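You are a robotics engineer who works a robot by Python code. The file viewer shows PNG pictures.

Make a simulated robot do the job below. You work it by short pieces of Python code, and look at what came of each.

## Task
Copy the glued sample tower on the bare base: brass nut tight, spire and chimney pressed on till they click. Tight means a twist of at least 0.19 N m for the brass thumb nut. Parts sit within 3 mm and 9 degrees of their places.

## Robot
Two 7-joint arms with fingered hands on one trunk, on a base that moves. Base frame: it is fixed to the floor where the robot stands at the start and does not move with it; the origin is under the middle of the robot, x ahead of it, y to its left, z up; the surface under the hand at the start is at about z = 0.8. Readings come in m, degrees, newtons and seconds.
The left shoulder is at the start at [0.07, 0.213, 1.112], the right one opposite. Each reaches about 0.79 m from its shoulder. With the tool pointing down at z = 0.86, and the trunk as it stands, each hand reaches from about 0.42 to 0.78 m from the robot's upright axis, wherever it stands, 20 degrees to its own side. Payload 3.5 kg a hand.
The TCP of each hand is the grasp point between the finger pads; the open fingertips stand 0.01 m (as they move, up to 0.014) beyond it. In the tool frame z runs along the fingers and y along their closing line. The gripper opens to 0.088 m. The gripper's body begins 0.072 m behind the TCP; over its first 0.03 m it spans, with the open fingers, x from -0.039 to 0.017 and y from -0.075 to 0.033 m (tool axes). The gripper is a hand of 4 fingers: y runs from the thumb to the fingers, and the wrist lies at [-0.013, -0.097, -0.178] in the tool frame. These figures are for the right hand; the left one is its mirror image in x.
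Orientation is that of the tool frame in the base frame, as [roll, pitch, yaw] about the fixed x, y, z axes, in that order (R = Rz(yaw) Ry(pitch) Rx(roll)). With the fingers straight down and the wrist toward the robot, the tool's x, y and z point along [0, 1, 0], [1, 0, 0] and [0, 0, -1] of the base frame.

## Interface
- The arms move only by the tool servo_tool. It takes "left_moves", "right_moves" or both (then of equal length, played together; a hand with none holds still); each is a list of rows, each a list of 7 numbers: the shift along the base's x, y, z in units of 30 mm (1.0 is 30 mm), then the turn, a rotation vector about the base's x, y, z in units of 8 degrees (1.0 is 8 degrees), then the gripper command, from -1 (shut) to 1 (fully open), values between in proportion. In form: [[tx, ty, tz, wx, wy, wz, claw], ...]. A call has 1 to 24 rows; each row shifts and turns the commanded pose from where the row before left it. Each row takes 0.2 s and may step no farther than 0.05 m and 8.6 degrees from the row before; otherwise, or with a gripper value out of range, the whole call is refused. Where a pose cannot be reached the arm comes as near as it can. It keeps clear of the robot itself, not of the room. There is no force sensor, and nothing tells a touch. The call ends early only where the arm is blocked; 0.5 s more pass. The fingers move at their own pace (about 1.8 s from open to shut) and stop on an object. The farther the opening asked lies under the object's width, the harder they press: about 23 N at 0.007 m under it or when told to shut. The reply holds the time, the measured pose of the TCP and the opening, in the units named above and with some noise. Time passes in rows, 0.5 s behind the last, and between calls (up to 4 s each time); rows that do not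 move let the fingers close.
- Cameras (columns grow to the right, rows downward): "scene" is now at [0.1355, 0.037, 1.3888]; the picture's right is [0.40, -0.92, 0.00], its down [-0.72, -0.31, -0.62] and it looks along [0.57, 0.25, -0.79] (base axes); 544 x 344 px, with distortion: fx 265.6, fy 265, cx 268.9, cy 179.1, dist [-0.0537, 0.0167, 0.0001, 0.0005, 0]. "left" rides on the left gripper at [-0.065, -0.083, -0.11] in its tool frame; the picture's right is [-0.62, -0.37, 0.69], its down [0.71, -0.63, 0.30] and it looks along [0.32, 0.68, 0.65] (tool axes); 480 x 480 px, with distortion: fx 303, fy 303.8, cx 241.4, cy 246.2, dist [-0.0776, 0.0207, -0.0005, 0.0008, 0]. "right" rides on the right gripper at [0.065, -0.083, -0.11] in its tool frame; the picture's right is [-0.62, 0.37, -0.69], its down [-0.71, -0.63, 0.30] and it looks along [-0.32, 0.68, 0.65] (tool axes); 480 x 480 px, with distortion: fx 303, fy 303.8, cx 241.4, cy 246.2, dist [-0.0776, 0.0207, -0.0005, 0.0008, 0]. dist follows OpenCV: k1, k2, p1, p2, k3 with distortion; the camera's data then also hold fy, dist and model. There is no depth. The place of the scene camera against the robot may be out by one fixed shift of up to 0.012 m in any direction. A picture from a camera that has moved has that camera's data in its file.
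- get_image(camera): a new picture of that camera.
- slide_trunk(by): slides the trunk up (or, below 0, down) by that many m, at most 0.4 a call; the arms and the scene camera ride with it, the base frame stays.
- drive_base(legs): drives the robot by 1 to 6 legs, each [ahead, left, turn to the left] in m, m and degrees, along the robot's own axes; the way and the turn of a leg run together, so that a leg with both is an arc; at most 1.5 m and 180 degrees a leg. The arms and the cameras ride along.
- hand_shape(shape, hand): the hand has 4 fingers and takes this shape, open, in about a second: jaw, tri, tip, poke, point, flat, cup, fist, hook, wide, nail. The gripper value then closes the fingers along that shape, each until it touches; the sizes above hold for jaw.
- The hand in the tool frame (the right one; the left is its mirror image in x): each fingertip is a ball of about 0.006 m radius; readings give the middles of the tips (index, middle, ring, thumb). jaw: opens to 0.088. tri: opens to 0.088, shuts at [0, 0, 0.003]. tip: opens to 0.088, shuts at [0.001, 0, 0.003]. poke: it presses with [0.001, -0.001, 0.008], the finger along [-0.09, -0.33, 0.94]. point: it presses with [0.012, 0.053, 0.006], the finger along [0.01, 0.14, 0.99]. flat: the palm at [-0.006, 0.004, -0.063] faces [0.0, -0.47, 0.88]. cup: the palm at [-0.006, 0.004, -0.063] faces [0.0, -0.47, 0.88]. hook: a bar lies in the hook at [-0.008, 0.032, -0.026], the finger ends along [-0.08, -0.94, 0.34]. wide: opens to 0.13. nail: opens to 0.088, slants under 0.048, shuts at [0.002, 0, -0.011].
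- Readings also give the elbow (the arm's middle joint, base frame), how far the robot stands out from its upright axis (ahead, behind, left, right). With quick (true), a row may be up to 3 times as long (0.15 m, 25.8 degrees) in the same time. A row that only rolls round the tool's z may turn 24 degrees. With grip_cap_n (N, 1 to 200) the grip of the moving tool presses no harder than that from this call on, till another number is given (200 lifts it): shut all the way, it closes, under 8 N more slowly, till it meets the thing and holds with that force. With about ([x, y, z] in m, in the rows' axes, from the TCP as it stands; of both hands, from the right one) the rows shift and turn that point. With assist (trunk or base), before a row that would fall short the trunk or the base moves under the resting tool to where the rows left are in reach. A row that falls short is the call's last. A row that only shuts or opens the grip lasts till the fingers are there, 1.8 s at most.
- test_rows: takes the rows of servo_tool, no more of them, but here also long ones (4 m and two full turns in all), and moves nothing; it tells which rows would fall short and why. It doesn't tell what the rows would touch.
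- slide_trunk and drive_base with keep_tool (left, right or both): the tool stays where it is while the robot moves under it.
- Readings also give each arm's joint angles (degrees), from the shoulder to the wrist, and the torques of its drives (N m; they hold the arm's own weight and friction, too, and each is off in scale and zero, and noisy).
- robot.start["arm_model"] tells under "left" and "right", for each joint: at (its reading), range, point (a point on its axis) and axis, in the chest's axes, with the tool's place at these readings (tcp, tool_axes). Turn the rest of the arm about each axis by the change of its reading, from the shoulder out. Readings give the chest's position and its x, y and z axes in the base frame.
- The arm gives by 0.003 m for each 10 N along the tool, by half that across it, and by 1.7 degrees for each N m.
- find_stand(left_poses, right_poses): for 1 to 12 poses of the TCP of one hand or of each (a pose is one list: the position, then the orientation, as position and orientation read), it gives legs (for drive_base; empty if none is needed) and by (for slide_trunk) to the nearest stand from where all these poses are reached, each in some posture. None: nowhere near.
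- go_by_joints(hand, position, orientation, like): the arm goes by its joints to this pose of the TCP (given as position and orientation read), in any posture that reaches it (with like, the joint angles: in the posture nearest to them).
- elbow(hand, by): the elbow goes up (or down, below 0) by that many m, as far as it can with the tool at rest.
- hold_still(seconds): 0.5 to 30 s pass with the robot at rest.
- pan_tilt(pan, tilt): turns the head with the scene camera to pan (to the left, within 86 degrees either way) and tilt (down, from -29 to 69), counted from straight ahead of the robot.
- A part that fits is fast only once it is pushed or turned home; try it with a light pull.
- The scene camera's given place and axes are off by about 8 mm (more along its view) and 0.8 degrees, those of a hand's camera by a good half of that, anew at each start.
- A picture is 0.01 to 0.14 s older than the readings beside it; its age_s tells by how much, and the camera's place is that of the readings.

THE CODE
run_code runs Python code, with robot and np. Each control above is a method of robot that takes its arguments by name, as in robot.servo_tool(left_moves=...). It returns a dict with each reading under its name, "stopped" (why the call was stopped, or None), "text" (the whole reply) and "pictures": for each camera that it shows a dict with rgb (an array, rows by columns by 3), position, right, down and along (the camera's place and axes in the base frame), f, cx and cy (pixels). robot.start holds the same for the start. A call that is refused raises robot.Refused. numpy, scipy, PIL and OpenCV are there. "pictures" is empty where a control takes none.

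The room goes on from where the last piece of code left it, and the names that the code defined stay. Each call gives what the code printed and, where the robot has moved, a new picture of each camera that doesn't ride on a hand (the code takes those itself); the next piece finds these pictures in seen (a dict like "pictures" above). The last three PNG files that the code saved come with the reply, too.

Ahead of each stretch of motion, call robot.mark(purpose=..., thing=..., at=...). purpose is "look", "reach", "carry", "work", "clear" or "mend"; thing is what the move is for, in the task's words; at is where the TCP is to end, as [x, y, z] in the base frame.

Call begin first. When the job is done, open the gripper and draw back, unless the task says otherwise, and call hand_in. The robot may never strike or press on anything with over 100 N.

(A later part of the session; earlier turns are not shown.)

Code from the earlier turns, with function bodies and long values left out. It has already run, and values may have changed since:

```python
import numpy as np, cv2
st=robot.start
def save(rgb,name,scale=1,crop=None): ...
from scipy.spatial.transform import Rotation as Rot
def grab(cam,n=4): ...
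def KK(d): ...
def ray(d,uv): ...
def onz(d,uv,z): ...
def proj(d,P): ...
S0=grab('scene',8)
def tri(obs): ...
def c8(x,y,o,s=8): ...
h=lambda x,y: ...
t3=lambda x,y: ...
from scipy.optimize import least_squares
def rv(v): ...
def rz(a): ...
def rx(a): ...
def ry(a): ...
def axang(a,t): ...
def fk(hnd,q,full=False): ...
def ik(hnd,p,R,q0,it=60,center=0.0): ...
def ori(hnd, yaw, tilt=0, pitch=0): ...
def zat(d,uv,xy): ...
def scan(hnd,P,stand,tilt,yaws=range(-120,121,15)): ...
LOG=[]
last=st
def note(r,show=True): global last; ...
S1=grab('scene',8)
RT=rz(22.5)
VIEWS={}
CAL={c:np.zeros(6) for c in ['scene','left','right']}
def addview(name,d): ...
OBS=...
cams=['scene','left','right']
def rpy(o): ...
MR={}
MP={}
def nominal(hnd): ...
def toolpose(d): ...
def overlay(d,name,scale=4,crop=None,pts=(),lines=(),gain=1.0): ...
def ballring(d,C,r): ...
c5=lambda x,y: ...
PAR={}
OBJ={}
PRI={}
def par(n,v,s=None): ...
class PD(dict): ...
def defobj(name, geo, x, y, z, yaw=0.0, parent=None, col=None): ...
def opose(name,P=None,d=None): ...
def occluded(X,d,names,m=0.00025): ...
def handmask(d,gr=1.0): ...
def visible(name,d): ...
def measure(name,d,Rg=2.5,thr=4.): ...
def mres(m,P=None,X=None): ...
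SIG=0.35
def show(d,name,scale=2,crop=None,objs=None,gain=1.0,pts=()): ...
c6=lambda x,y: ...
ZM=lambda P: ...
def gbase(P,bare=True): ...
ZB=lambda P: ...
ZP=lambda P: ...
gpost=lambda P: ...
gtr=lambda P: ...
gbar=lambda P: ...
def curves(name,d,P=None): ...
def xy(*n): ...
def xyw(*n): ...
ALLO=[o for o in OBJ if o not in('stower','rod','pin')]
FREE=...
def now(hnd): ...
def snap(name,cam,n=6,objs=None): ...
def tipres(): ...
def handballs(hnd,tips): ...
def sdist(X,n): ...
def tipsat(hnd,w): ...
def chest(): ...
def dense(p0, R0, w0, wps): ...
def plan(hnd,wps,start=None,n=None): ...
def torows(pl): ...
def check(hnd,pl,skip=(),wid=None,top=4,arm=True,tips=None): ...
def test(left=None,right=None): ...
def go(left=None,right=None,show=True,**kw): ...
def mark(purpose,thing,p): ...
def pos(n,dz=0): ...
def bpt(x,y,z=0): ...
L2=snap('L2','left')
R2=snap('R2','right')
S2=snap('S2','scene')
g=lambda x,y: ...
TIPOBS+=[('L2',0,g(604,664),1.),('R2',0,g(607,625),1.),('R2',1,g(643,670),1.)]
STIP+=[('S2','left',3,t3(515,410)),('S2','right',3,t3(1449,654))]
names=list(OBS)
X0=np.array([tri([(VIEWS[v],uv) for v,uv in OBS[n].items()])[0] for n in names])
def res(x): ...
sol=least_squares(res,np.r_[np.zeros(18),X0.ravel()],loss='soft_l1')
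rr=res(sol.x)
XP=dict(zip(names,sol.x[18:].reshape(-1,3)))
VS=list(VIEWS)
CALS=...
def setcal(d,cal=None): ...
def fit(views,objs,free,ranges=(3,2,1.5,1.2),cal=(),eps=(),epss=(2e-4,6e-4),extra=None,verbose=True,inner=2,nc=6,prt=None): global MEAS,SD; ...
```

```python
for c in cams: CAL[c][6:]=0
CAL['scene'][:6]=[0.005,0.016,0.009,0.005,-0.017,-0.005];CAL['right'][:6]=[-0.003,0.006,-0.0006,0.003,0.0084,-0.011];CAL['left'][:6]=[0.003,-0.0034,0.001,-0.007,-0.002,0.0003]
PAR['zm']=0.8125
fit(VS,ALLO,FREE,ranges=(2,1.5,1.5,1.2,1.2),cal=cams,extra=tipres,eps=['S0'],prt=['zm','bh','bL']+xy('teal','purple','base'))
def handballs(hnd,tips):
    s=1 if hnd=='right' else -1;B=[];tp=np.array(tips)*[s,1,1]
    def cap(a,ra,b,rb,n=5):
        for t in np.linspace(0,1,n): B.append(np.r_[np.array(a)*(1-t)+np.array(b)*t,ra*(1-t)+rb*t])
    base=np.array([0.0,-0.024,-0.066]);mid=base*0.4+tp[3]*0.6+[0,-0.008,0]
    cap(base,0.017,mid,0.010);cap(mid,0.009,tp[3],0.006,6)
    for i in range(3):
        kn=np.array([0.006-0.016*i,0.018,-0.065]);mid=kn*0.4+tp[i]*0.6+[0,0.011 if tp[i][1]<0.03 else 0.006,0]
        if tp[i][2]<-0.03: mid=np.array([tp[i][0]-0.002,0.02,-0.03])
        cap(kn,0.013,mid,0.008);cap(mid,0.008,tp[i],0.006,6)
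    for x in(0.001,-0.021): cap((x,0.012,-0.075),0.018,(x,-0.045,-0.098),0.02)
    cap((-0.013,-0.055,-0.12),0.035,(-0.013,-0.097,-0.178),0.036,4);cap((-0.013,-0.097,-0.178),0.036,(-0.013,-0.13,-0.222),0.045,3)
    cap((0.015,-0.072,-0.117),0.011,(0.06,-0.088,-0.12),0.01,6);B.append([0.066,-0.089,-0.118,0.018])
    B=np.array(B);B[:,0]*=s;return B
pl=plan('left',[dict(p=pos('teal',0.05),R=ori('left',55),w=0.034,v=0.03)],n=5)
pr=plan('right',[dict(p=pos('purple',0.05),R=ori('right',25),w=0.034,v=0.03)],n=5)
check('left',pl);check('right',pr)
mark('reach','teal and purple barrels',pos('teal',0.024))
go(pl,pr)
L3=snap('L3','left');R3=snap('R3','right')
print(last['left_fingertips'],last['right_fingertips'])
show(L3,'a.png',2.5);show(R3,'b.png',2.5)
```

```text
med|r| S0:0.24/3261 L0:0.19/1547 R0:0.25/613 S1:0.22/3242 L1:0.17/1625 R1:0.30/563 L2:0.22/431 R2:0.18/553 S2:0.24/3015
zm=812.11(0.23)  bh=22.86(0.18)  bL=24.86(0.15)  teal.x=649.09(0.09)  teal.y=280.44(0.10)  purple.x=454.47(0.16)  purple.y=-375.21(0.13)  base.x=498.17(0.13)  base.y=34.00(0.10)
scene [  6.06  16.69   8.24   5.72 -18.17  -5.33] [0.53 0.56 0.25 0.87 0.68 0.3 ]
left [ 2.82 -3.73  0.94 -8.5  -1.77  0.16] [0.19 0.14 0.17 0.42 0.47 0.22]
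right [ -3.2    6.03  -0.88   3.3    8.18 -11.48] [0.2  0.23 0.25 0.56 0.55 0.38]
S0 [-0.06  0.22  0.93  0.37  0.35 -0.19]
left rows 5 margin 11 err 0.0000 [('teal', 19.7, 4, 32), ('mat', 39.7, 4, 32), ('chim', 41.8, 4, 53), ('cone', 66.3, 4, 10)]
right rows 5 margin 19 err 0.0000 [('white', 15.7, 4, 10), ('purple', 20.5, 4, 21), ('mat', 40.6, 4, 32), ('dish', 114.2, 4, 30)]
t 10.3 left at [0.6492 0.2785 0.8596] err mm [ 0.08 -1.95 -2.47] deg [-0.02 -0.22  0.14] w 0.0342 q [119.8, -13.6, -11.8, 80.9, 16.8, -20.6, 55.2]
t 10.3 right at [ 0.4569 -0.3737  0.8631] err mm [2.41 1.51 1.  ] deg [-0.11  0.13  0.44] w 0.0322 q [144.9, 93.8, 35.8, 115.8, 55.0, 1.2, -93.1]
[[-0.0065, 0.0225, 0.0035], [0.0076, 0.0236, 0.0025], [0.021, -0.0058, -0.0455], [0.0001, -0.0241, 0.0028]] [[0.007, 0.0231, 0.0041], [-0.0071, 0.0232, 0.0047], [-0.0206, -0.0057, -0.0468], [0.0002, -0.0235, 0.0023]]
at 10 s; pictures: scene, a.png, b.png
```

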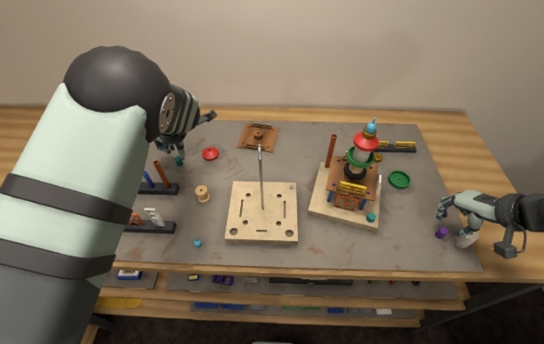

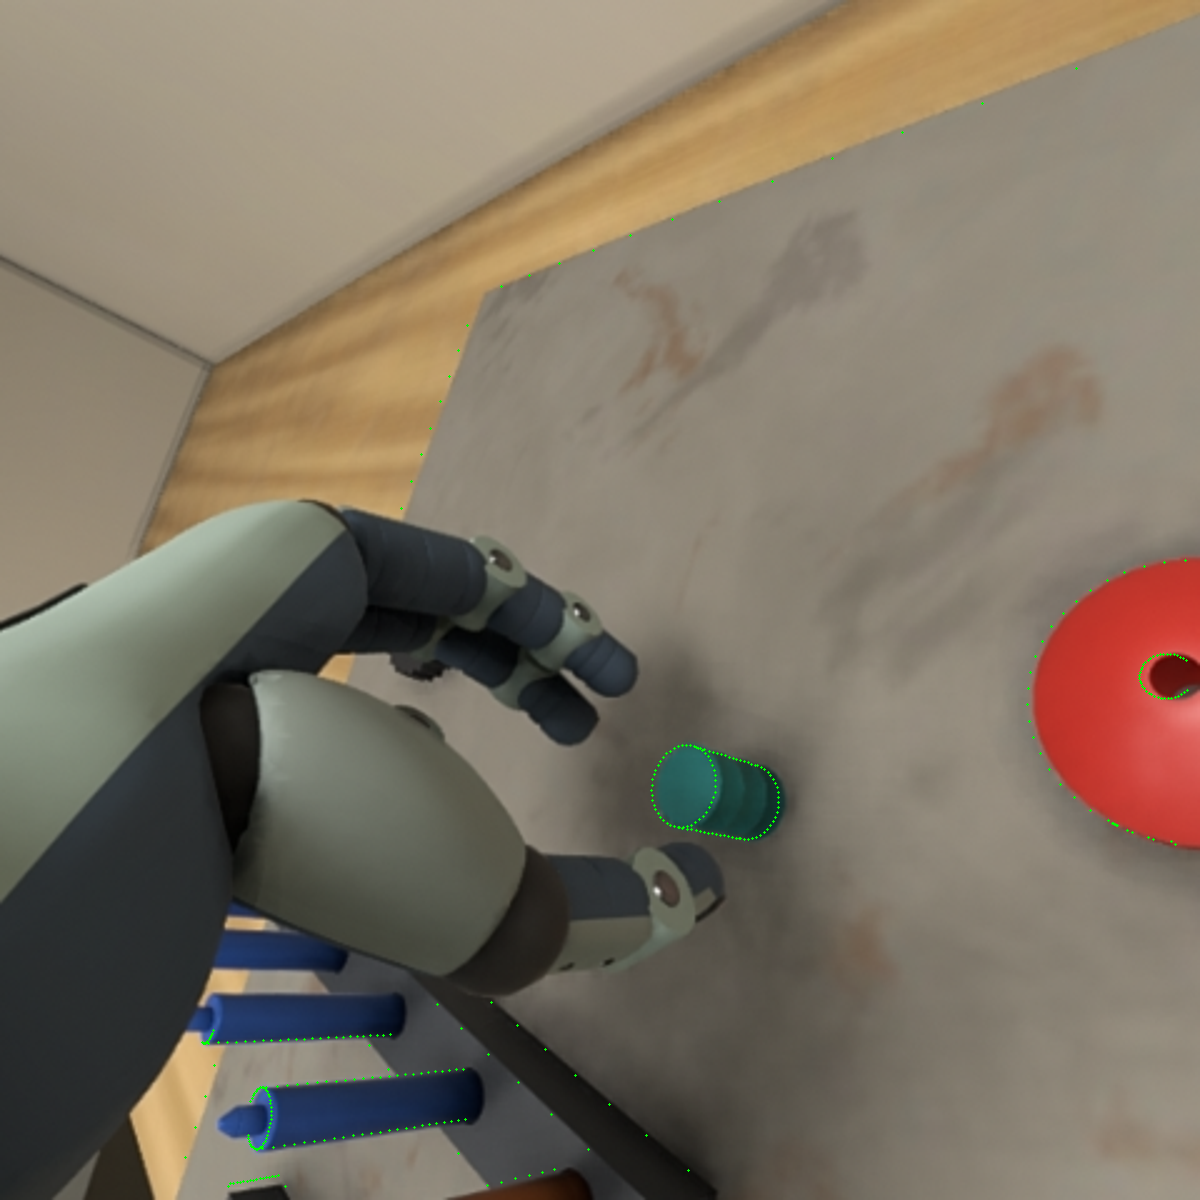

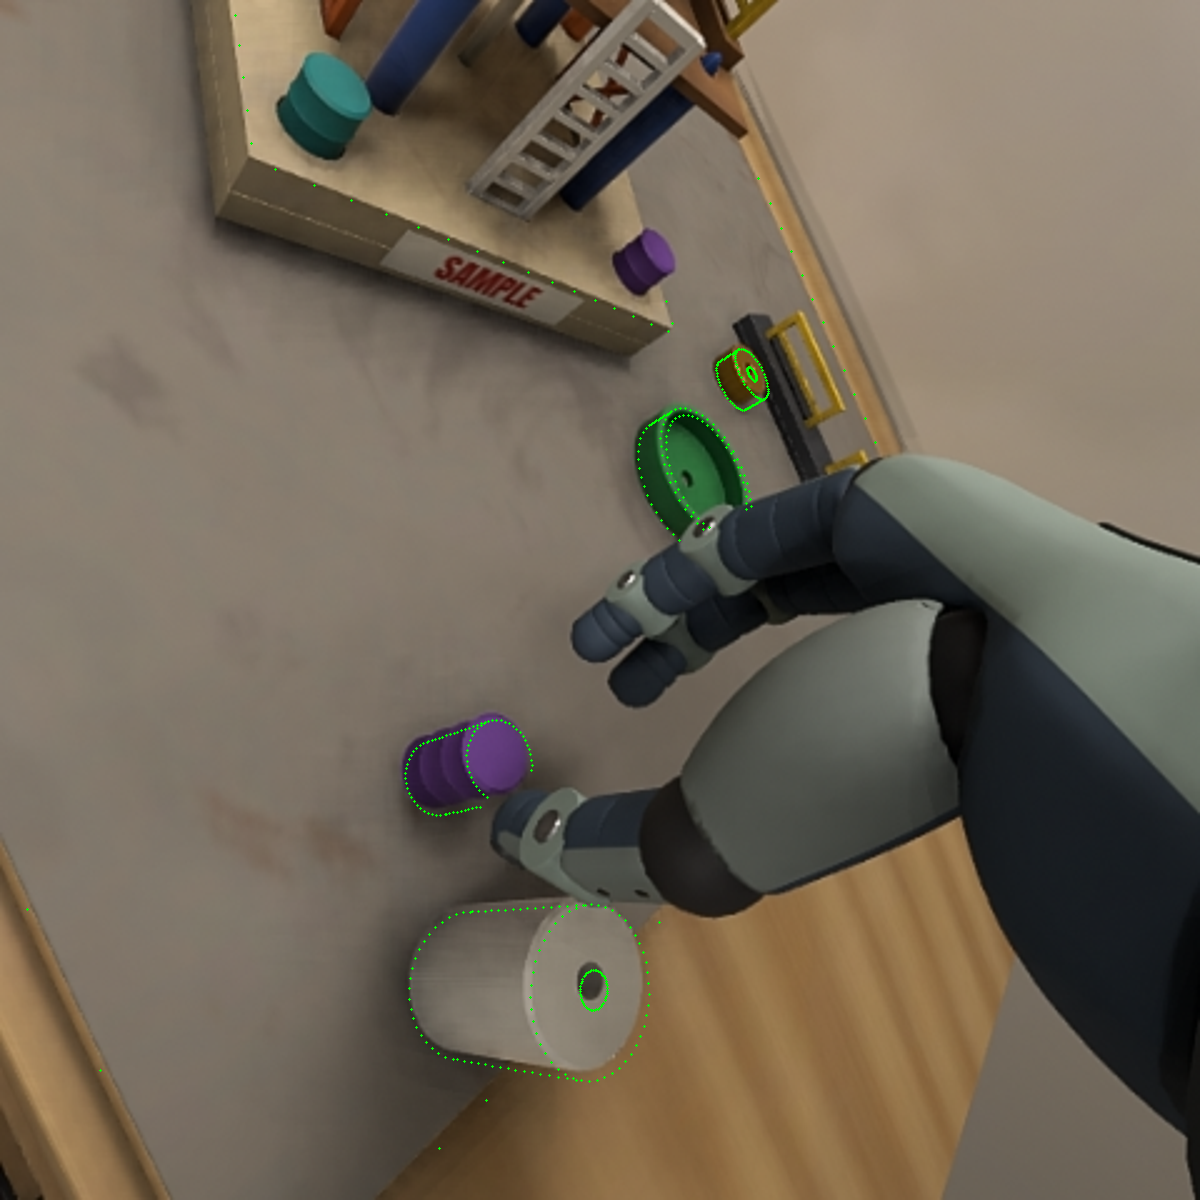

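```python
a={hd:now(hd) for hd in('left','right')}
for k in range(2):
    note(robot.hold_still(seconds=0.7),False)
    for hd in a:
        p,R=now(hd);print(k,hd,np.round((p-a[hd][0])*1e3,2),np.round(np.degrees(Rot.from_matrix(R@a[hd][1].T).as_rotvec()),2),last[hd+'_grip_width'],last[hd+'_fingertips'])
L4=snap('L4','left');R4=snap('R4','right')
print(np.abs(L4['rgb']-L3['rgb']).mean(),np.abs(R4['rgb']-R3['rgb']).mean())
```

```text
0 left [ 0.08 -0.31  0.3 ] [ 0.   -0.02 -0.03] 0.0342 [[-0.0065, 0.0225, 0.0035], [0.0076, 0.0236, 0.0025], [0.021, -0.0058, -0.0455], [0.0001, -0.0241, 0.0028]]
0 right [-0.04 -0.14  0.24] [ 0.03 -0.03  0.05] 0.0326 [[0.007, 0.0231, 0.0041], [-0.0071, 0.0232, 0.0047], [-0.0206, -0.0057, -0.0468], [0.0, -0.0243, 0.0021]]
1 left [ 0.07 -0.31  0.4 ] [-0.   -0.02 -0.03] 0.0342 [[-0.0065, 0.0225, 0.0035], [0.0076, 0.0236, 0.0025], [0.021, -0.0058, -0.0455], [0.0001, -0.0241, 0.0028]]
1 right [-0.03 -0.13  0.25] [ 0.03 -0.03  0.05] 0.0326 [[0.007, 0.0231, 0.0041], [-0.0071, 0.0232, 0.0047], [-0.0206, -0.0057, -0.0468], [0.0, -0.0243, 0.0021]]
4.2198887 6.511649
at 12 s; pictures: scene
```

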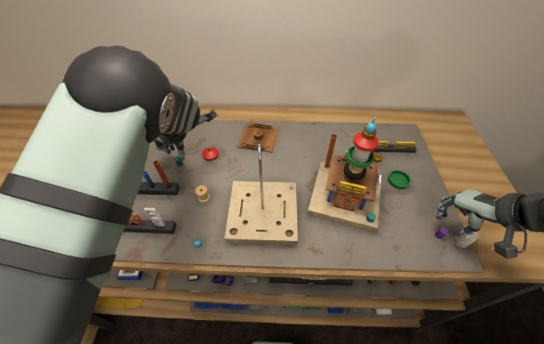

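```python
VIEWS.pop('L3');VIEWS.pop('R3')
L4['polys']=[[(150,255),(185,255),(185,280),(150,280)]]
VS=list(VIEWS)
fit(VS,ALLO,FREE,ranges=(4,3,2,1.5,1.5,1.2,1.2),cal=cams,extra=tipres,eps=['S0'],prt=['zm','bh','bL','br','bs','wh','wr']+xy('teal','purple','base','white'));print(np.round(tipres(),1))
fit(VS,ALLO,FREE,ranges=(2,1.5,1.2,1.2),cal=cams,extra=tipres,eps=VS,epss=(0.0005,0.001),prt=['zm','bh','bL','br','bs','wh','wr']+xy('teal','purple','base','white'));print(np.round(tipres(),1))
for d,n in((L4,'a.png'),(R4,'b.png')):
    p,R=toolpose(d);tips=p+d['tips']@R.T
    im=show(d,None,5,(150,220,340,420),gain=1.4,pts=[(ballring(d,C,0.006),'red') for C in tips]);im.save(n)
```

```text
med|r| S0:0.28/3229 L0:0.25/1531 R0:0.20/616 S1:0.26/3221 L1:0.17/1618 R1:0.52/537 L2:0.54/422 R2:0.25/557 S2:0.28/2997 L4:0.23/350 R4:0.60/461
zm=810.66(0.20)  bh=24.12(0.13)  bL=25.02(0.11)  br=9.04(0.03)  bs=80.11(0.05)  wh=40.06(0.13)  wr=15.94(0.03)  teal.x=649.60(0.09)  teal.y=281.02(0.09)  purple.x=455.11(0.14)  purple.y=-375.33(0.12)  base.x=498.52(0.12)  base.y=34.47(0.10)  white.x=441.49(0.15)  white.y=-421.65(0.12)
scene [  5.69  16.88   9.22   5.75 -18.37  -5.44] [0.53 0.55 0.25 0.84 0.68 0.3 ]
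left [  2.31  -3.93   1.86 -10.19  -0.17  -0.1 ] [0.17 0.12 0.16 0.3  0.36 0.21]
right [-2.04  7.63 -1.06  8.81  3.87 -9.01] [0.18 0.19 0.21 0.51 0.43 0.35]
S0 [ 0.14  0.27  0.97  0.48  0.06 -0.24]
[-1.9 -0.5  0.1 -2.9  1.6 -2.2 -1.2 -1.4 -0.8 -2.9 -1.6 -3.5 -4.1 -3.6 -0.7 -4.  -0.6 -1.3 -2.4 -1.1 -0.4 -0.9 -5.3  0.4  1.7 -1.  -4.  -1.   0.4 -1.8 -1.4
 -2.8  0.5  0.8]
med|r| S0:0.20/3250 L0:0.18/1552 R0:0.19/617 S1:0.19/3242 L1:0.16/1629 R1:0.16/574 L2:0.19/436 R2:0.17/559 S2:0.19/3005 L4:0.14/354 R4:0.18/537
zm=811.36(0.34)  bh=23.27(0.15)  bL=24.95(0.09)  br=8.91(0.02)  bs=80.11(0.06)  wh=40.01(0.12)  wr=15.96(0.03)  teal.x=650.56(0.29)  teal.y=281.79(0.21)  purple.x=454.87(0.41)  purple.y=-373.46(0.29)  base.x=498.90(0.27)  base.y=36.80(0.19)  white.x=441.01(0.43)  white.y=-419.55(0.32)
scene [  1.12  15.84   9.96   5.72 -13.65  -3.12] [0.72 0.65 0.49 1.06 1.06 0.86]
left [ 3.14 -2.68  4.4  -4.36 -3.94  1.69] [0.32 0.31 0.37 0.8  0.69 0.68]
right [-2.76  4.68 -0.6  -0.3   6.12 -4.05] [0.35 0.35 0.45 0.9  0.74 0.73]
S0 [ 0.58  0.26  0.55  0.27 -0.59  0.09]
L0 [-0.13  1.8  -0.37 -0.14  0.21  1.62]
R0 [-0.24 -0.22  1.15  0.33 -0.01 -0.08]
S1 [-0.09  0.06  0.06 -0.05 -0.09 -0.12]
L1 [-0.39 -0.52  0.48 -0.54  0.92 -0.71]
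R1 [-0.16 -0.22 -0.5  -1.42 -0.54 -0.86]
L2 [ 1.06 -0.51  0.1   0.48 -0.41 -1.04]
R2 [ 0.   -0.24 -0.01  1.32 -0.67 -0.09]
S2 [ 0.08 -0.   -0.03  0.08  0.02  0.07]
L4 [-0.49 -0.82 -0.14  0.09 -0.83  0.17]
R4 [ 0.36  0.75 -0.65 -0.23  1.39  0.92]
[-2.2  0.  -0.4 -2.   0.8 -0.9 -0.4  0.8  0.4 -0.2 -0.4 -1.  -2.8 -1.3  0.6 -1.8 -2.8 -0.4 -1.6  2.3  0.5  2.3 -2.6  1.1  3.   0.6 -1.  -0.3  0.7  0.8 -1.
 -1.7  1.8  0.7]
at 12 s; pictures: a.png, b.png
```

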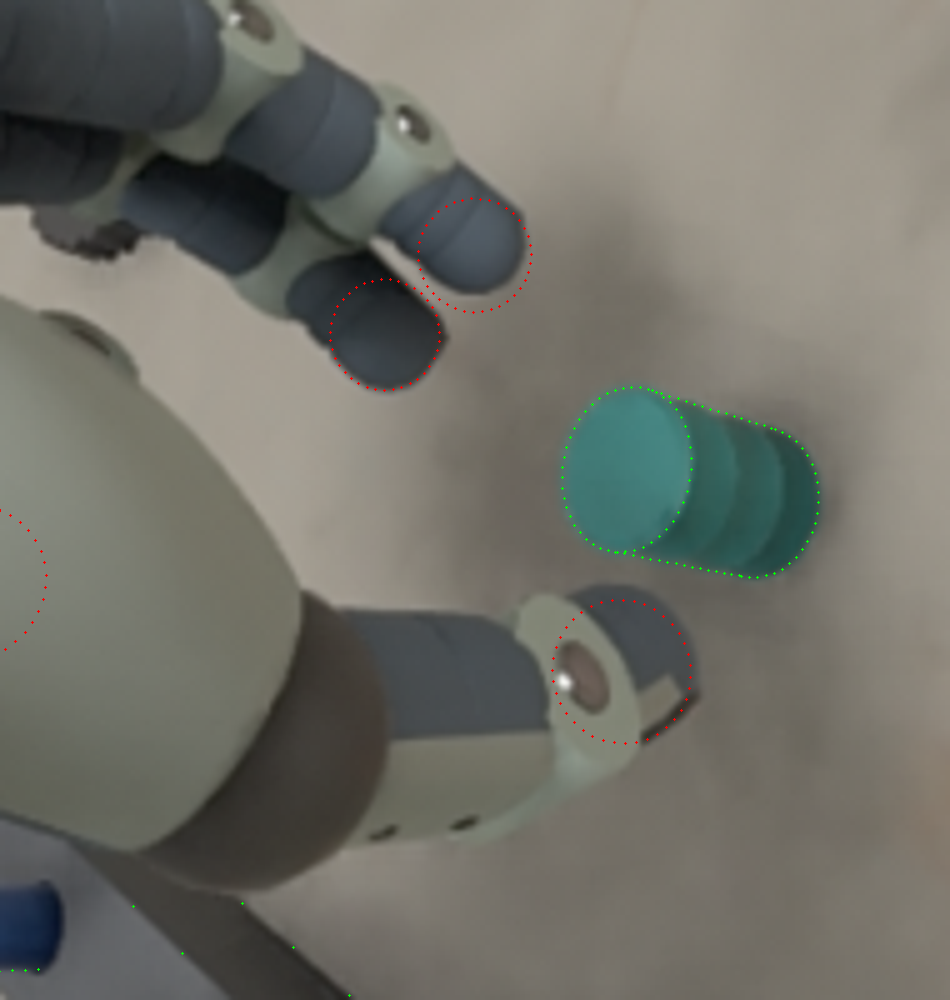

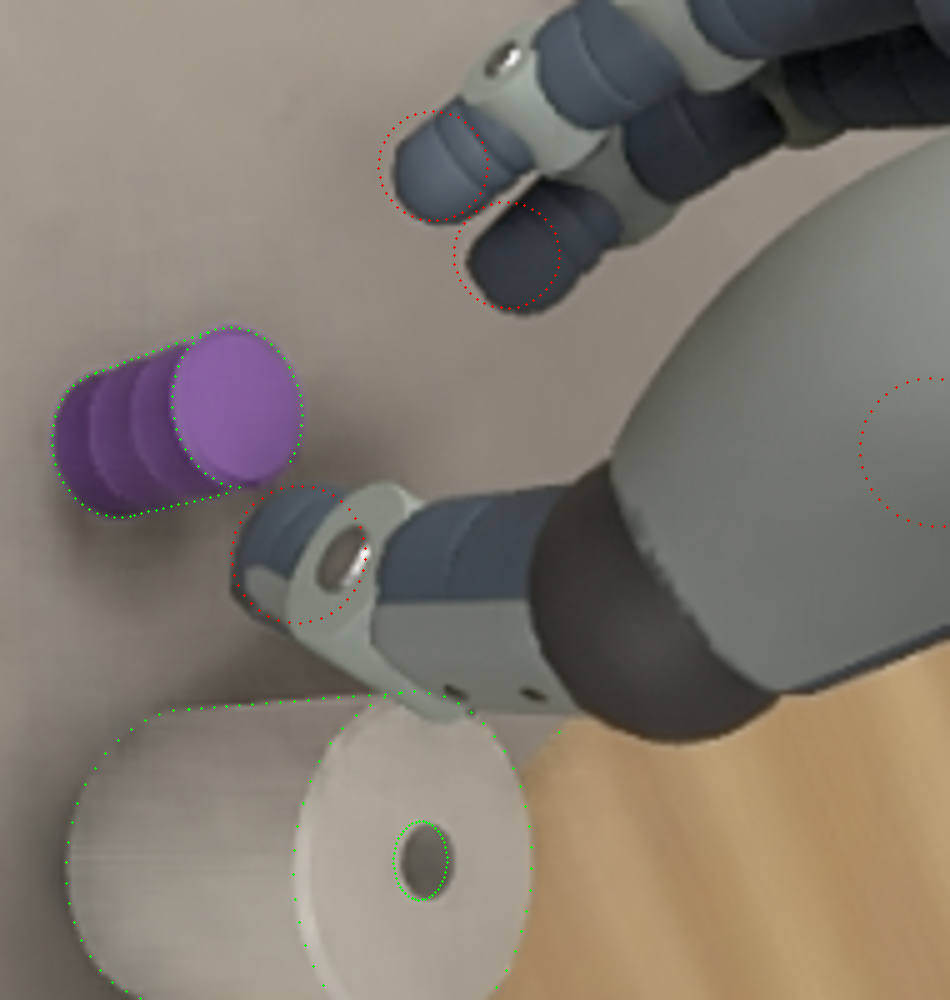

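```python
for hd in('left','right'):
    print(hd)
    for r in [st]+LOG:
        q=r[hd+'_joint angles'];cp=RT.T@np.array(r['chest position']);cR=RT.T@np.array(r['chest axes']).T
        print(r['clock'],RT.T@r[hd+'_position'],r[hd+'_orientation'],'fk',fk(hd,q)[0],'chest',cp,np.round(np.degrees(Rot.from_matrix(cR).as_rotvec()),2))
    for v in VIEWS.values():
        if v['cam']==hd:
            p,R=toolpose(v);Rc=v['R']@rv(CAL[hd][3:6]).T;pc=v['p']-Rc@CAL[hd][:3];Rt=Rc@MR[hd].T
            print(v['name'],p,np.round(Rot.from_matrix(RT@R).as_euler('xyz',degrees=True),2),'fitted',pc-Rt@MP[hd],np.round(Rot.from_matrix(RT@Rt).as_euler('xyz',degrees=True),2))
print(pl[0][0],pl[-1][0],pr[0][0],pr[-1][0])
for v in('S0','S1','S2'): print(VIEWS[v]['p0'],VIEWS[v]['p'])
```

```text
left
0.0 [0.5169 0.2227 1.0531] [-179.9, 0.1, 90.0] fk [ 0.3871  0.401  -0.0553] chest [0.0029 0.0003 1.1123] [ -0.03   0.15 -22.5 ]
1.7 [0.4225 0.4039 1.054 ] [-179.9, 0.1, 112.5] fk [ 0.3868  0.4008 -0.0557] chest [0.0316 0.0025 1.1109] [-0.02  0.13 -0.02]
3.0 [0.4226 0.4045 1.0523] [-179.9, 0.1, 112.5] fk [ 0.3869  0.4011 -0.0554] chest [0.033  0.001  1.1115] [-0.06  0.14 -0.04]
3.9 [0.4225 0.4044 1.0523] [-179.9, 0.1, 112.5] fk [ 0.3869  0.4011 -0.0554] chest [0.033  0.001  1.1115] [-0.06  0.14 -0.04]
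4.8 [0.4225 0.4044 1.0523] [-179.9, 0.1, 112.5] fk [ 0.3869  0.4011 -0.0554] chest [0.033  0.001  1.1115] [-0.06  0.14 -0.04]
8.8 [0.644  0.2822 0.9432] [179.9, -0.3, 162.2] fk [ 0.6094  0.2822 -0.1646] chest [ 0.0333 -0.0019  1.112 ] [ 0.08  0.16 -0.04]
10.3 [0.6479 0.2793 0.8602] [179.7, 0.3, 167.6] fk [ 0.6132  0.2788 -0.2479] chest [ 0.0337 -0.0018  1.1121] [ 0.08  0.18 -0.03]
11.0 [0.6478 0.2789 0.8606] [179.7, 0.3, 167.5] fk [ 0.6132  0.2788 -0.2479] chest [ 0.0335 -0.002   1.112 ] [ 0.09  0.17 -0.04]
11.7 [0.6479 0.279  0.8606] [179.7, 0.3, 167.5] fk [ 0.6132  0.2788 -0.2479] chest [ 0.0335 -0.002   1.112 ] [ 0.09  0.17 -0.04]
L0 [0.5174 0.2206 1.053 ] [-179.93    0.15   90.07] fitted [0.5166 0.2223 1.0528] [-179.88    0.09   90.01]
L1 [0.4215 0.4035 1.0532] [-179.89    0.07  112.47] fitted [0.4222 0.4035 1.0531] [-179.84    0.12  112.5 ]
L2 [0.6446 0.2825 0.944 ] [-179.99   -0.29  162.31] fitted [0.6454 0.2819 0.9434] [179.95  -0.25 162.34]
L4 [0.6492 0.2782 0.86  ] [179.88   0.21 167.61] fitted [0.6498 0.2786 0.8608] [179.85   0.17 167.61]
right
0.0 [ 0.5129 -0.2314  1.1276] [-179.8, 0.0, 90.0] fk [ 0.556  -0.02    0.0179] chest [0.0029 0.0003 1.1123] [ -0.03   0.15 -22.5 ]
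1.7 [ 0.5911 -0.0178  1.1271] [180.0, 0.1, 112.5] fk [ 0.5562 -0.0203  0.0179] chest [0.0316 0.0025 1.1109] [-0.02  0.13 -0.02]
3.0 [ 0.592  -0.0167  1.1262] [180.0, 0.1, 112.5] fk [ 0.5559 -0.0203  0.0177] chest [0.033  0.001  1.1115] [-0.06  0.14 -0.04]
3.9 [ 0.592  -0.0167  1.1262] [180.0, 0.1, 112.5] fk [ 0.5559 -0.0203  0.0177] chest [0.033  0.001  1.1115] [-0.06  0.14 -0.04]
4.8 [ 0.5919 -0.0167  1.1262] [180.0, 0.1, 112.5] fk [ 0.5559 -0.0203  0.0177] chest [0.033  0.001  1.1115] [-0.06  0.14 -0.04]
8.8 [ 0.4545 -0.38    0.9359] [180.0, -0.3, 142.2] fk [ 0.4201 -0.3804 -0.1733] chest [ 0.0333 -0.0019  1.112 ] [ 0.08  0.16 -0.04]
10.3 [ 0.4562 -0.3751  0.8641] [-179.7, 0.1, 137.8] fk [ 0.4211 -0.3757 -0.2445] chest [ 0.0337 -0.0018  1.1121] [ 0.08  0.18 -0.03]
11.0 [ 0.4562 -0.3753  0.8643] [-179.7, 0.1, 137.8] fk [ 0.4209 -0.3753 -0.2445] chest [ 0.0335 -0.002   1.112 ] [ 0.09  0.17 -0.04]
11.7 [ 0.4562 -0.3753  0.8643] [-179.8, 0.1, 137.8] fk [ 0.4209 -0.3753 -0.2445] chest [ 0.0335 -0.002   1.112 ] [ 0.09  0.17 -0.04]
R0 [ 0.5117 -0.2291  1.126 ] [-179.99    0.02   90.02] fitted [ 0.5124 -0.2295  1.1252] [-180.      0.01   90.04]
R1 [ 0.5928 -0.016   1.1254] [-179.91    0.09  112.49] fitted [ 0.5923 -0.0157  1.1256] [-179.82    0.14  112.47]
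R2 [ 0.4554 -0.3802  0.9344] [179.87  -0.3  142.14] fitted [ 0.4554 -0.3798  0.9345] [179.86  -0.35 142.21]
R4 [ 0.4569 -0.3738  0.8634] [-179.88    0.03  137.99] fitted [ 0.4565 -0.3748  0.8639] [-179.95    0.05  137.93]
[0.6446 0.2825 0.944 ] [0.6491 0.2804 0.8621] [ 0.4554 -0.3802  0.9344] [ 0.4545 -0.3752  0.8621]
[ 0.1393 -0.0177  1.3888] [ 0.1332 -0.0195  1.3706]
[0.1725 0.0052 1.3883] [0.1661 0.0039 1.3706]
[0.1728 0.0018 1.3883] [0.1665 0.0004 1.3707]
at 12 s; pictures: none, as the robot has not moved
```

```python
def fitted(d):
    hd=d['cam'];Rc=d['R']@rv(CAL[hd][3:6]).T;pc=d['p']-Rc@CAL[hd][:3];Rt=Rc@MR[hd].T
    return pc-Rt@MP[hd],Rt
def tipres():
    r=[]
    for v,i,uv,s in TIPOBS:
        d=VIEWS[v];p,R=fitted(d);r+=list((proj(d,p+R@d['tips'][i])[0]-uv)/(s*1.5))
    for v,hd,i,uv in STIP:
        d=VIEWS[v];p,R=fitted(VIEWS[hd[0].upper()+v[1:]]);r+=list((proj(d,p+R@d['alltips'][hd][i])[0]-uv)/0.8)
    return r
c7=lambda x,y:c8(x,y,(150,220),5)
TIPOBS+=[('L4',0,c7(472,241),1.),('L4',1,c7(388,338),1.),('L4',3,c7(627,655),1.5),('R4',0,c7(445,172),1.),('R4',1,c7(520,263),1.),('R4',3,c7(300,552),1.5)]
for d in VIEWS.values(): d['epss']=(0.001,0.0017) if d['name']!='S0' else (0.003,0.002)
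fit(VS,ALLO,FREE,ranges=(1.5,1.2,1.2),cal=cams,extra=tipres,eps=VS,prt=['zm','bh','bL','br','bs','wh','wr']+xy('teal','purple','base','white'));print(np.round(tipres(),1))
EST={'left':fitted(L4),'right':fitted(R4)};print(EST)
_plan=plan
def plan(hnd,wps,start=None,n=None): return _plan(hnd,wps,EST[hnd] if start is None else start,n)
_go=go
def go(left=None,right=None,show=True,**kw):
    r=_go(left,right,show,**kw)
    for hd,pl in(('left',left),('right',right)):
        if pl is not None: EST[hd]=now(hd) if r['stopped'] else pl[-1][:2]
    return r
def still(pl,n,w=None): return pl+[(pl[-1][0],pl[-1][1],pl[-1][2] if w is None else w)]*n
pl=plan('left',[dict(p=pos('teal',0.024),R=ori('left',55),w=0.028,v=0.012)],n=3)
pr=plan('right',[dict(p=pos('purple',0.024),R=ori('right',25),w=0.028,v=0.012)],n=3)
check('left',pl);check('right',pr)
```

```text
med|r| S0:0.20/3257 L0:0.16/1552 R0:0.19/617 S1:0.18/3242 L1:0.14/1631 R1:0.14/572 L2:0.17/435 R2:0.17/559 S2:0.18/3003 L4:0.14/355 R4:0.19/535
zm=811.89(0.66)  bh=23.53(0.17)  bL=24.95(0.09)  br=8.90(0.03)  bs=80.03(0.11)  wh=40.01(0.13)  wr=15.96(0.04)  teal.x=650.34(0.57)  teal.y=281.51(0.56)  purple.x=454.41(0.79)  purple.y=-373.03(0.66)  base.x=498.40(0.49)  base.y=36.87(0.45)  white.x=440.54(0.84)  white.y=-419.12(0.71)
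scene [  0.88  15.59   9.84   5.48 -13.34  -2.66] [1.11 0.96 1.04 1.28 1.46 1.45]
left [ 2.8  -2.89  4.1  -2.94 -4.    1.86] [0.29 0.31 0.63 1.24 1.03 1.2 ]
right [-3.09  4.74 -1.14 -0.08  5.4  -3.23] [0.32 0.35 0.73 1.38 1.1  1.23]
S0 [ 0.37  0.2   0.17  0.16 -0.37  0.04]
L0 [ 0.04  2.23 -0.53 -0.37  0.45  1.66]
R0 [ 0.49  0.07  1.33  0.14 -0.11 -0.35]
S1 [-0.09  0.14  0.04 -0.03 -0.12 -0.1 ]
L1 [-0.47  0.07  0.69 -0.45  2.   -1.44]
R1 [ 0.38  0.59 -0.7  -1.03  0.41 -0.13]
L2 [ 1.63 -0.05  0.07 -0.24 -1.44 -0.47]
R2 [ 0.38 -0.78 -0.1   1.02 -0.4  -0.56]
S2 [ 0.06  0.08  0.1   0.07 -0.   -0.01]
L4 [-0.33 -0.34 -0.22 -0.45 -0.87  0.36]
R4 [ 0.71  0.32 -0.77 -0.23  1.7   0.82]
[-1.2  0.1  0.1 -1.3  0.9 -0.6 -0.3  0.1  0.5 -0.1  0.  -0.6 -1.6 -0.9  0.6 -1.2 -0.2 -0.5 -0.6  0.9  0.7  0.9  0.   1.4 -0.7 -0.9 -0.7  1.  -0.3  0.1 -0.5
 -0.1  0.8  1.  -1.1  1.   0.6  1.3 -0.1 -0.1  0.7  0.6  0.1 -0.7  0.8 -0. ]
{'left': (array([0.6493, 0.2783, 0.8606]), array([[-0.8204,  0.5718,  0.0035],
       [ 0.5718,  0.8204,  0.0004],
       [-0.0027,  0.0023, -1.    ]])), 'right': (array([ 0.4567, -0.3745,  0.8644]), array([[-0.4293,  0.9032, -0.0002],
       [ 0.9032,  0.4293, -0.0013],
       [-0.0011, -0.0008, -1.    ]]))}
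left rows 3 margin 11 err 0.0000 [('teal', 5.1, 2, 21), ('mat', 14.5, 2, 21), ('chim', 31.2, 2, 54), ('cone', 54.7, 2, 10)]
right rows 3 margin 28 err 0.0000 [('purple', 7.0, 2, 10), ('white', 12.0, 2, 4), ('mat', 13.3, 2, 32), ('dish', 106.0, 2, 26)]
at 12 s; pictures: none, as the robot has not moved
```

```python
mark('reach','teal and purple barrels',pos('teal',0.024))
go(still(still(pl,1),1,0.0),still(still(pr,1),1,0.0),grip_cap_n=10)
print(last['left_fingertips'],last['right_fingertips'])
L5=snap('L5','left');R5=snap('R5','right')
for d,n in((L5,'a.png'),(R5,'b.png')): show(d,n,2.5,gain=1.3)
```

```text
t 14.1 left at [0.648  0.2852 0.8353] err mm [-2.35  3.69 -0.57] deg [-0.03 -0.23  0.07] w 0.0123 q [116.0, -12.7, -12.1, 79.3, 17.2, -18.4, 55.7]
t 14.1 right at [ 0.4535 -0.373   0.8349] err mm [-0.87  0.01 -0.96] deg [-0.04  0.1  -0.06] w 0.0109 q [142.0, 94.3, 32.2, 115.5, 49.2, 3.3, -95.1]
[[-0.0074, 0.0116, 0.0036], [0.0075, 0.0049, 0.0029], [0.021, -0.0058, -0.0455], [-0.0002, -0.0161, 0.0023]] [[0.0069, 0.0112, 0.004], [-0.0073, 0.0104, 0.0027], [-0.0205, -0.006, -0.0497], [-0.0003, -0.0131, 0.0028]]
at 14 s; pictures: scene, a.png, b.png
```

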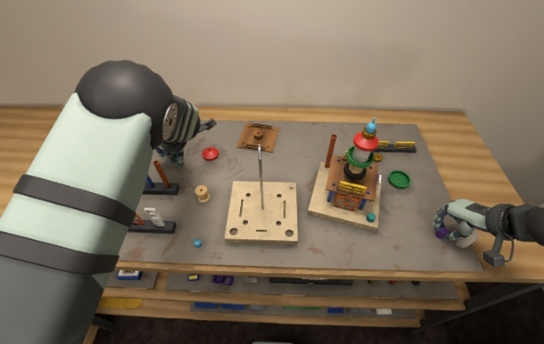

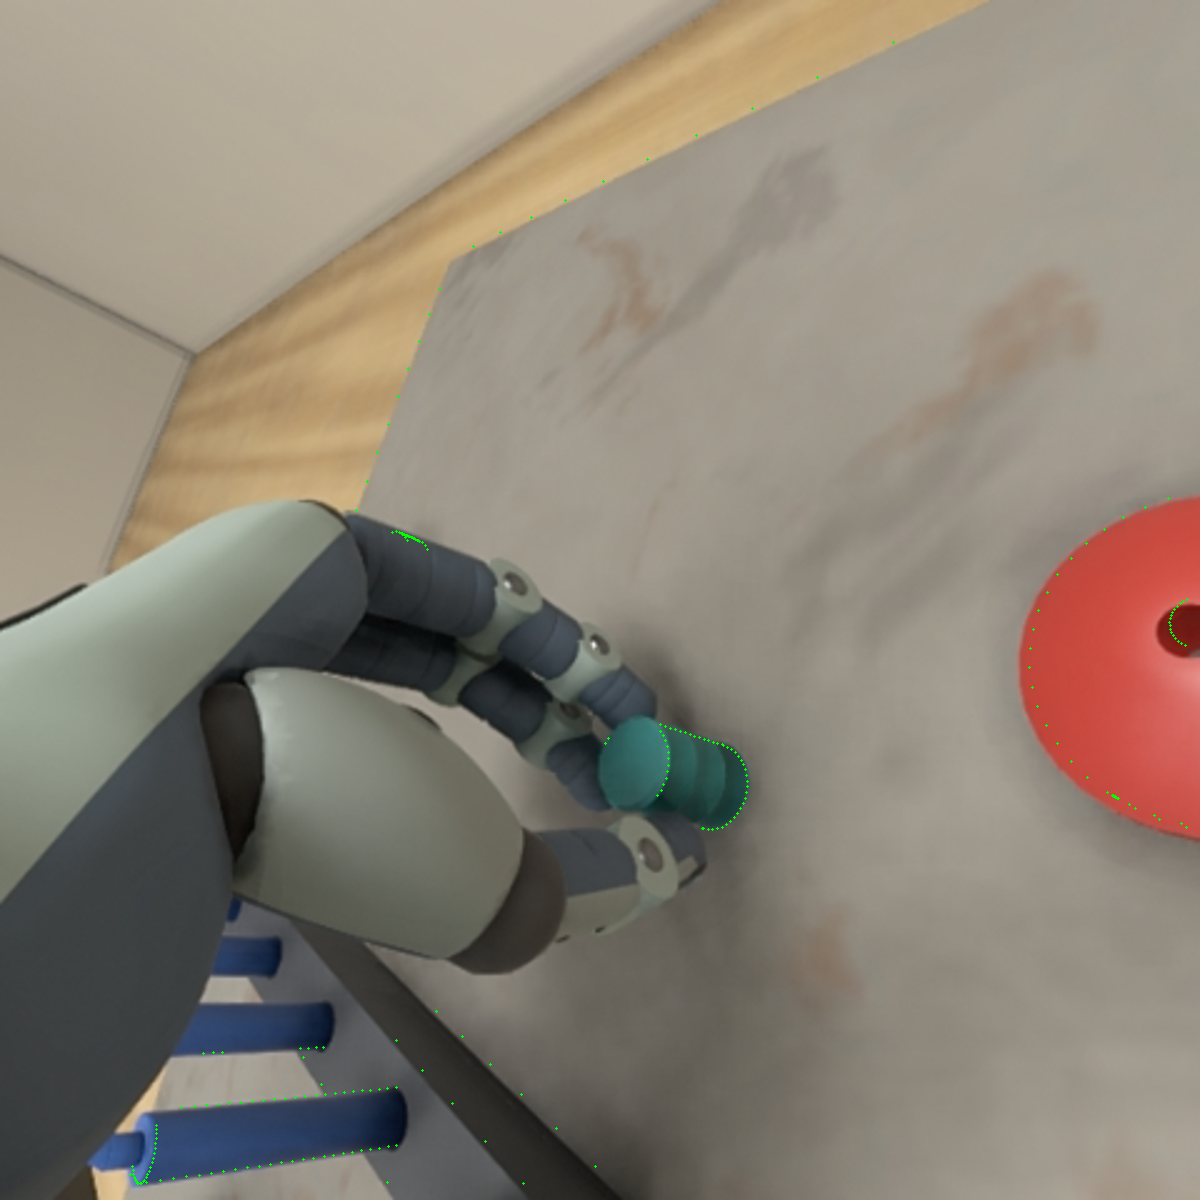

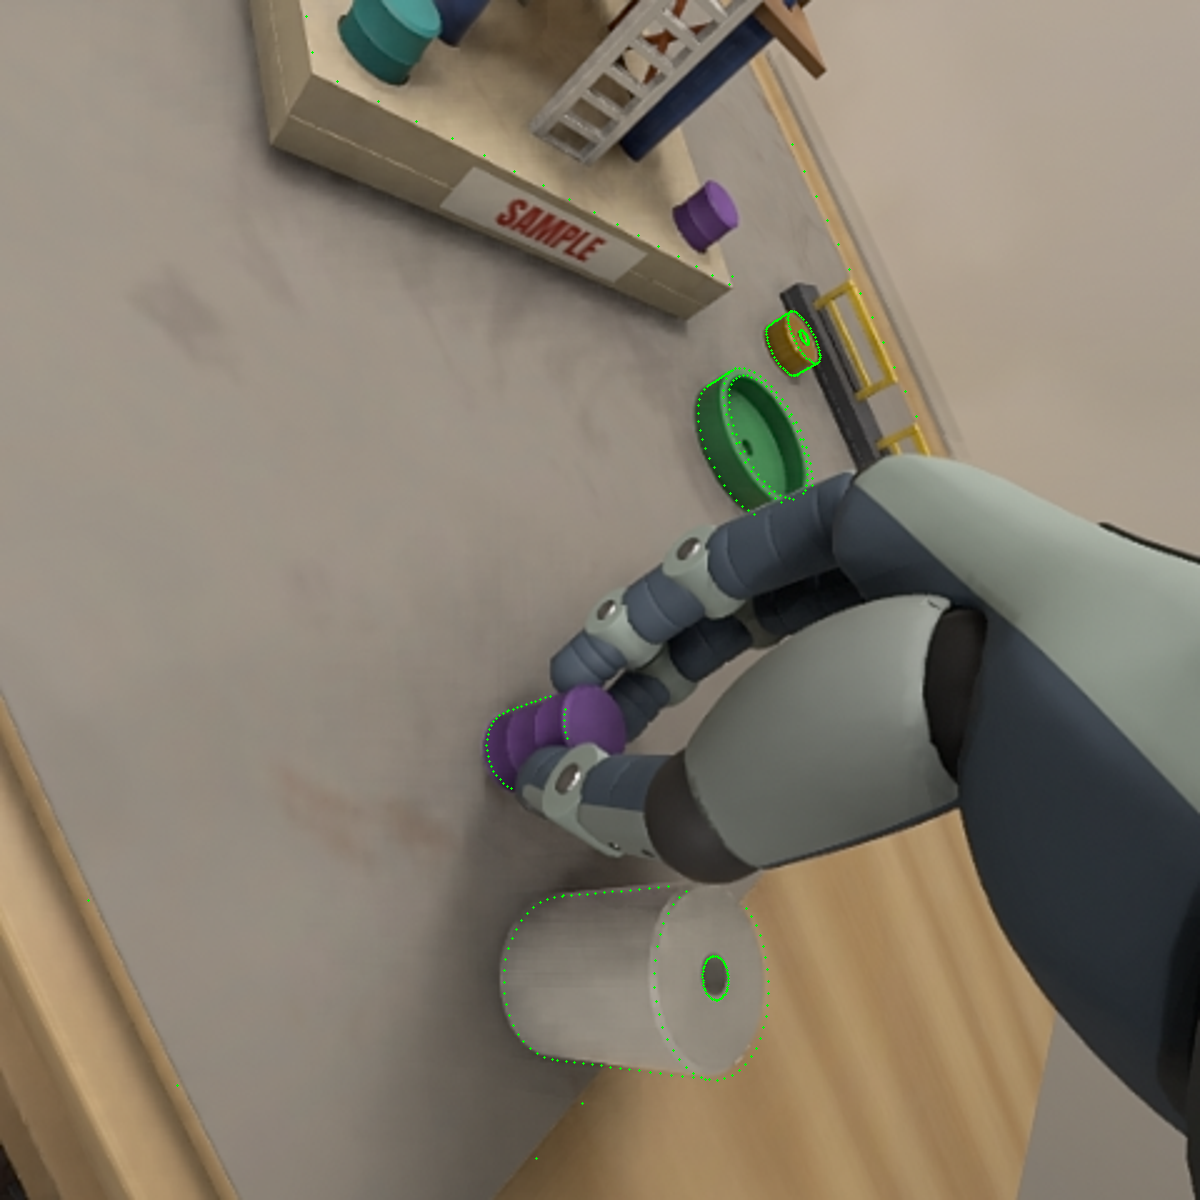

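```python
def static(d): return [o for o in d['objs'] if o in OBJ and not OBJ[o]['parent'] and o not in('stower','rod','pin')]
def localize(d,objs=None,ranges=(7,5,3,2,1.5,1.2),verbose=True):
    d['epss']=(0.0012,0.002)
    fit([d],static(d) if objs is None else objs,[],ranges=ranges,eps=[d['name']],verbose=False)
    r=np.concatenate([m['r'] for m in MEAS]);sd=np.array([SD[('e',d['name'],i)] for i in range(6)])*1e3
    if verbose: print(d['name'],'med %.2f n %d'%(np.median(np.abs(r)),len(r)),'eps',np.round(d['eps']*1e3,1),'sd',np.round(sd,2))
    if d['cam']!='scene': d['tool'][d['cam']]=fitted(d)
L5['objs']=[o for o in L5['objs'] if o not in('teal','gear')];R5['objs']=[o for o in R5['objs'] if o!='purple']
localize(L5);localize(R5)
for hd,d in(('left',L5),('right',R5)):
    r=last;print(hd,'fit',fitted(d)[0],'cam',toolpose(d)[0],'tcp',RT.T@r[hd+'_position'],r[hd+'_orientation'],'fk',fk(hd,r[hd+'_joint angles'])[0],'chest',chest()[0],np.round(np.degrees(Rot.from_matrix(chest()[1]).as_rotvec()),2),'target',EST[hd][0])
for r in LOG[4:]: print(r['clock'],r['left_joint angles'],r['left_joint torques'])
for d,n in((L5,'a.png'),(R5,'b.png')): show(d,n,2.5,gain=1.3)
```

```text
L5 med 0.18 n 184 eps [ 1.6 -1.  -0.8  0.1 -1.2  0.4] sd [0.15 0.06 0.06 0.35 0.83 0.33]
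R5 med 0.23 n 428 eps [ 1.   0.8 -0.7  2.3  0.5  1.5] sd [0.1  0.18 0.1  0.73 0.49 0.51]
left fit [0.6493 0.2838 0.8352] cam [0.648  0.2852 0.8353] tcp [0.6483 0.2832 0.8354] [179.7, 0.3, 167.5] fk [ 0.6135  0.2846 -0.2733] chest [ 0.0335 -0.002   1.112 ] [ 0.08  0.17 -0.04] target [0.6503 0.2815 0.8359]
right fit [ 0.4535 -0.3739  0.8359] cam [ 0.4535 -0.373   0.8349] tcp [ 0.4525 -0.3749  0.837 ] [-179.9, -0.1, 137.4] fk [ 0.4176 -0.3748 -0.2728] chest [ 0.0335 -0.002   1.112 ] [ 0.08  0.17 -0.04] target [ 0.4544 -0.373   0.8359]
8.8 [132.1, -13.7, -13.4, 86.0, 11.6, -24.2, 47.6] [22.38, 1.41, -2.6, -3.77, 0.43, 0.19, -0.04]
10.3 [119.8, -13.6, -11.8, 80.9, 16.8, -20.6, 55.2] [23.7, 0.2, -2.14, -2.96, 0.58, 0.3, 0.03]
11.0 [119.8, -13.6, -11.8, 80.9, 16.8, -20.6, 55.2] [23.35, 0.8, -2.27, -3.15, 0.54, 0.22, -0.01]
11.7 [119.8, -13.6, -11.8, 80.9, 16.8, -20.6, 55.2] [22.93, 0.86, -2.29, -3.18, 0.54, 0.24, -0.01]
14.1 [116.0, -12.7, -12.1, 79.3, 17.2, -18.4, 55.7] [23.33, 0.47, -2.25, -3.07, 0.54, 0.23, 0.0]
at 14 s; pictures: a.png, b.png
```

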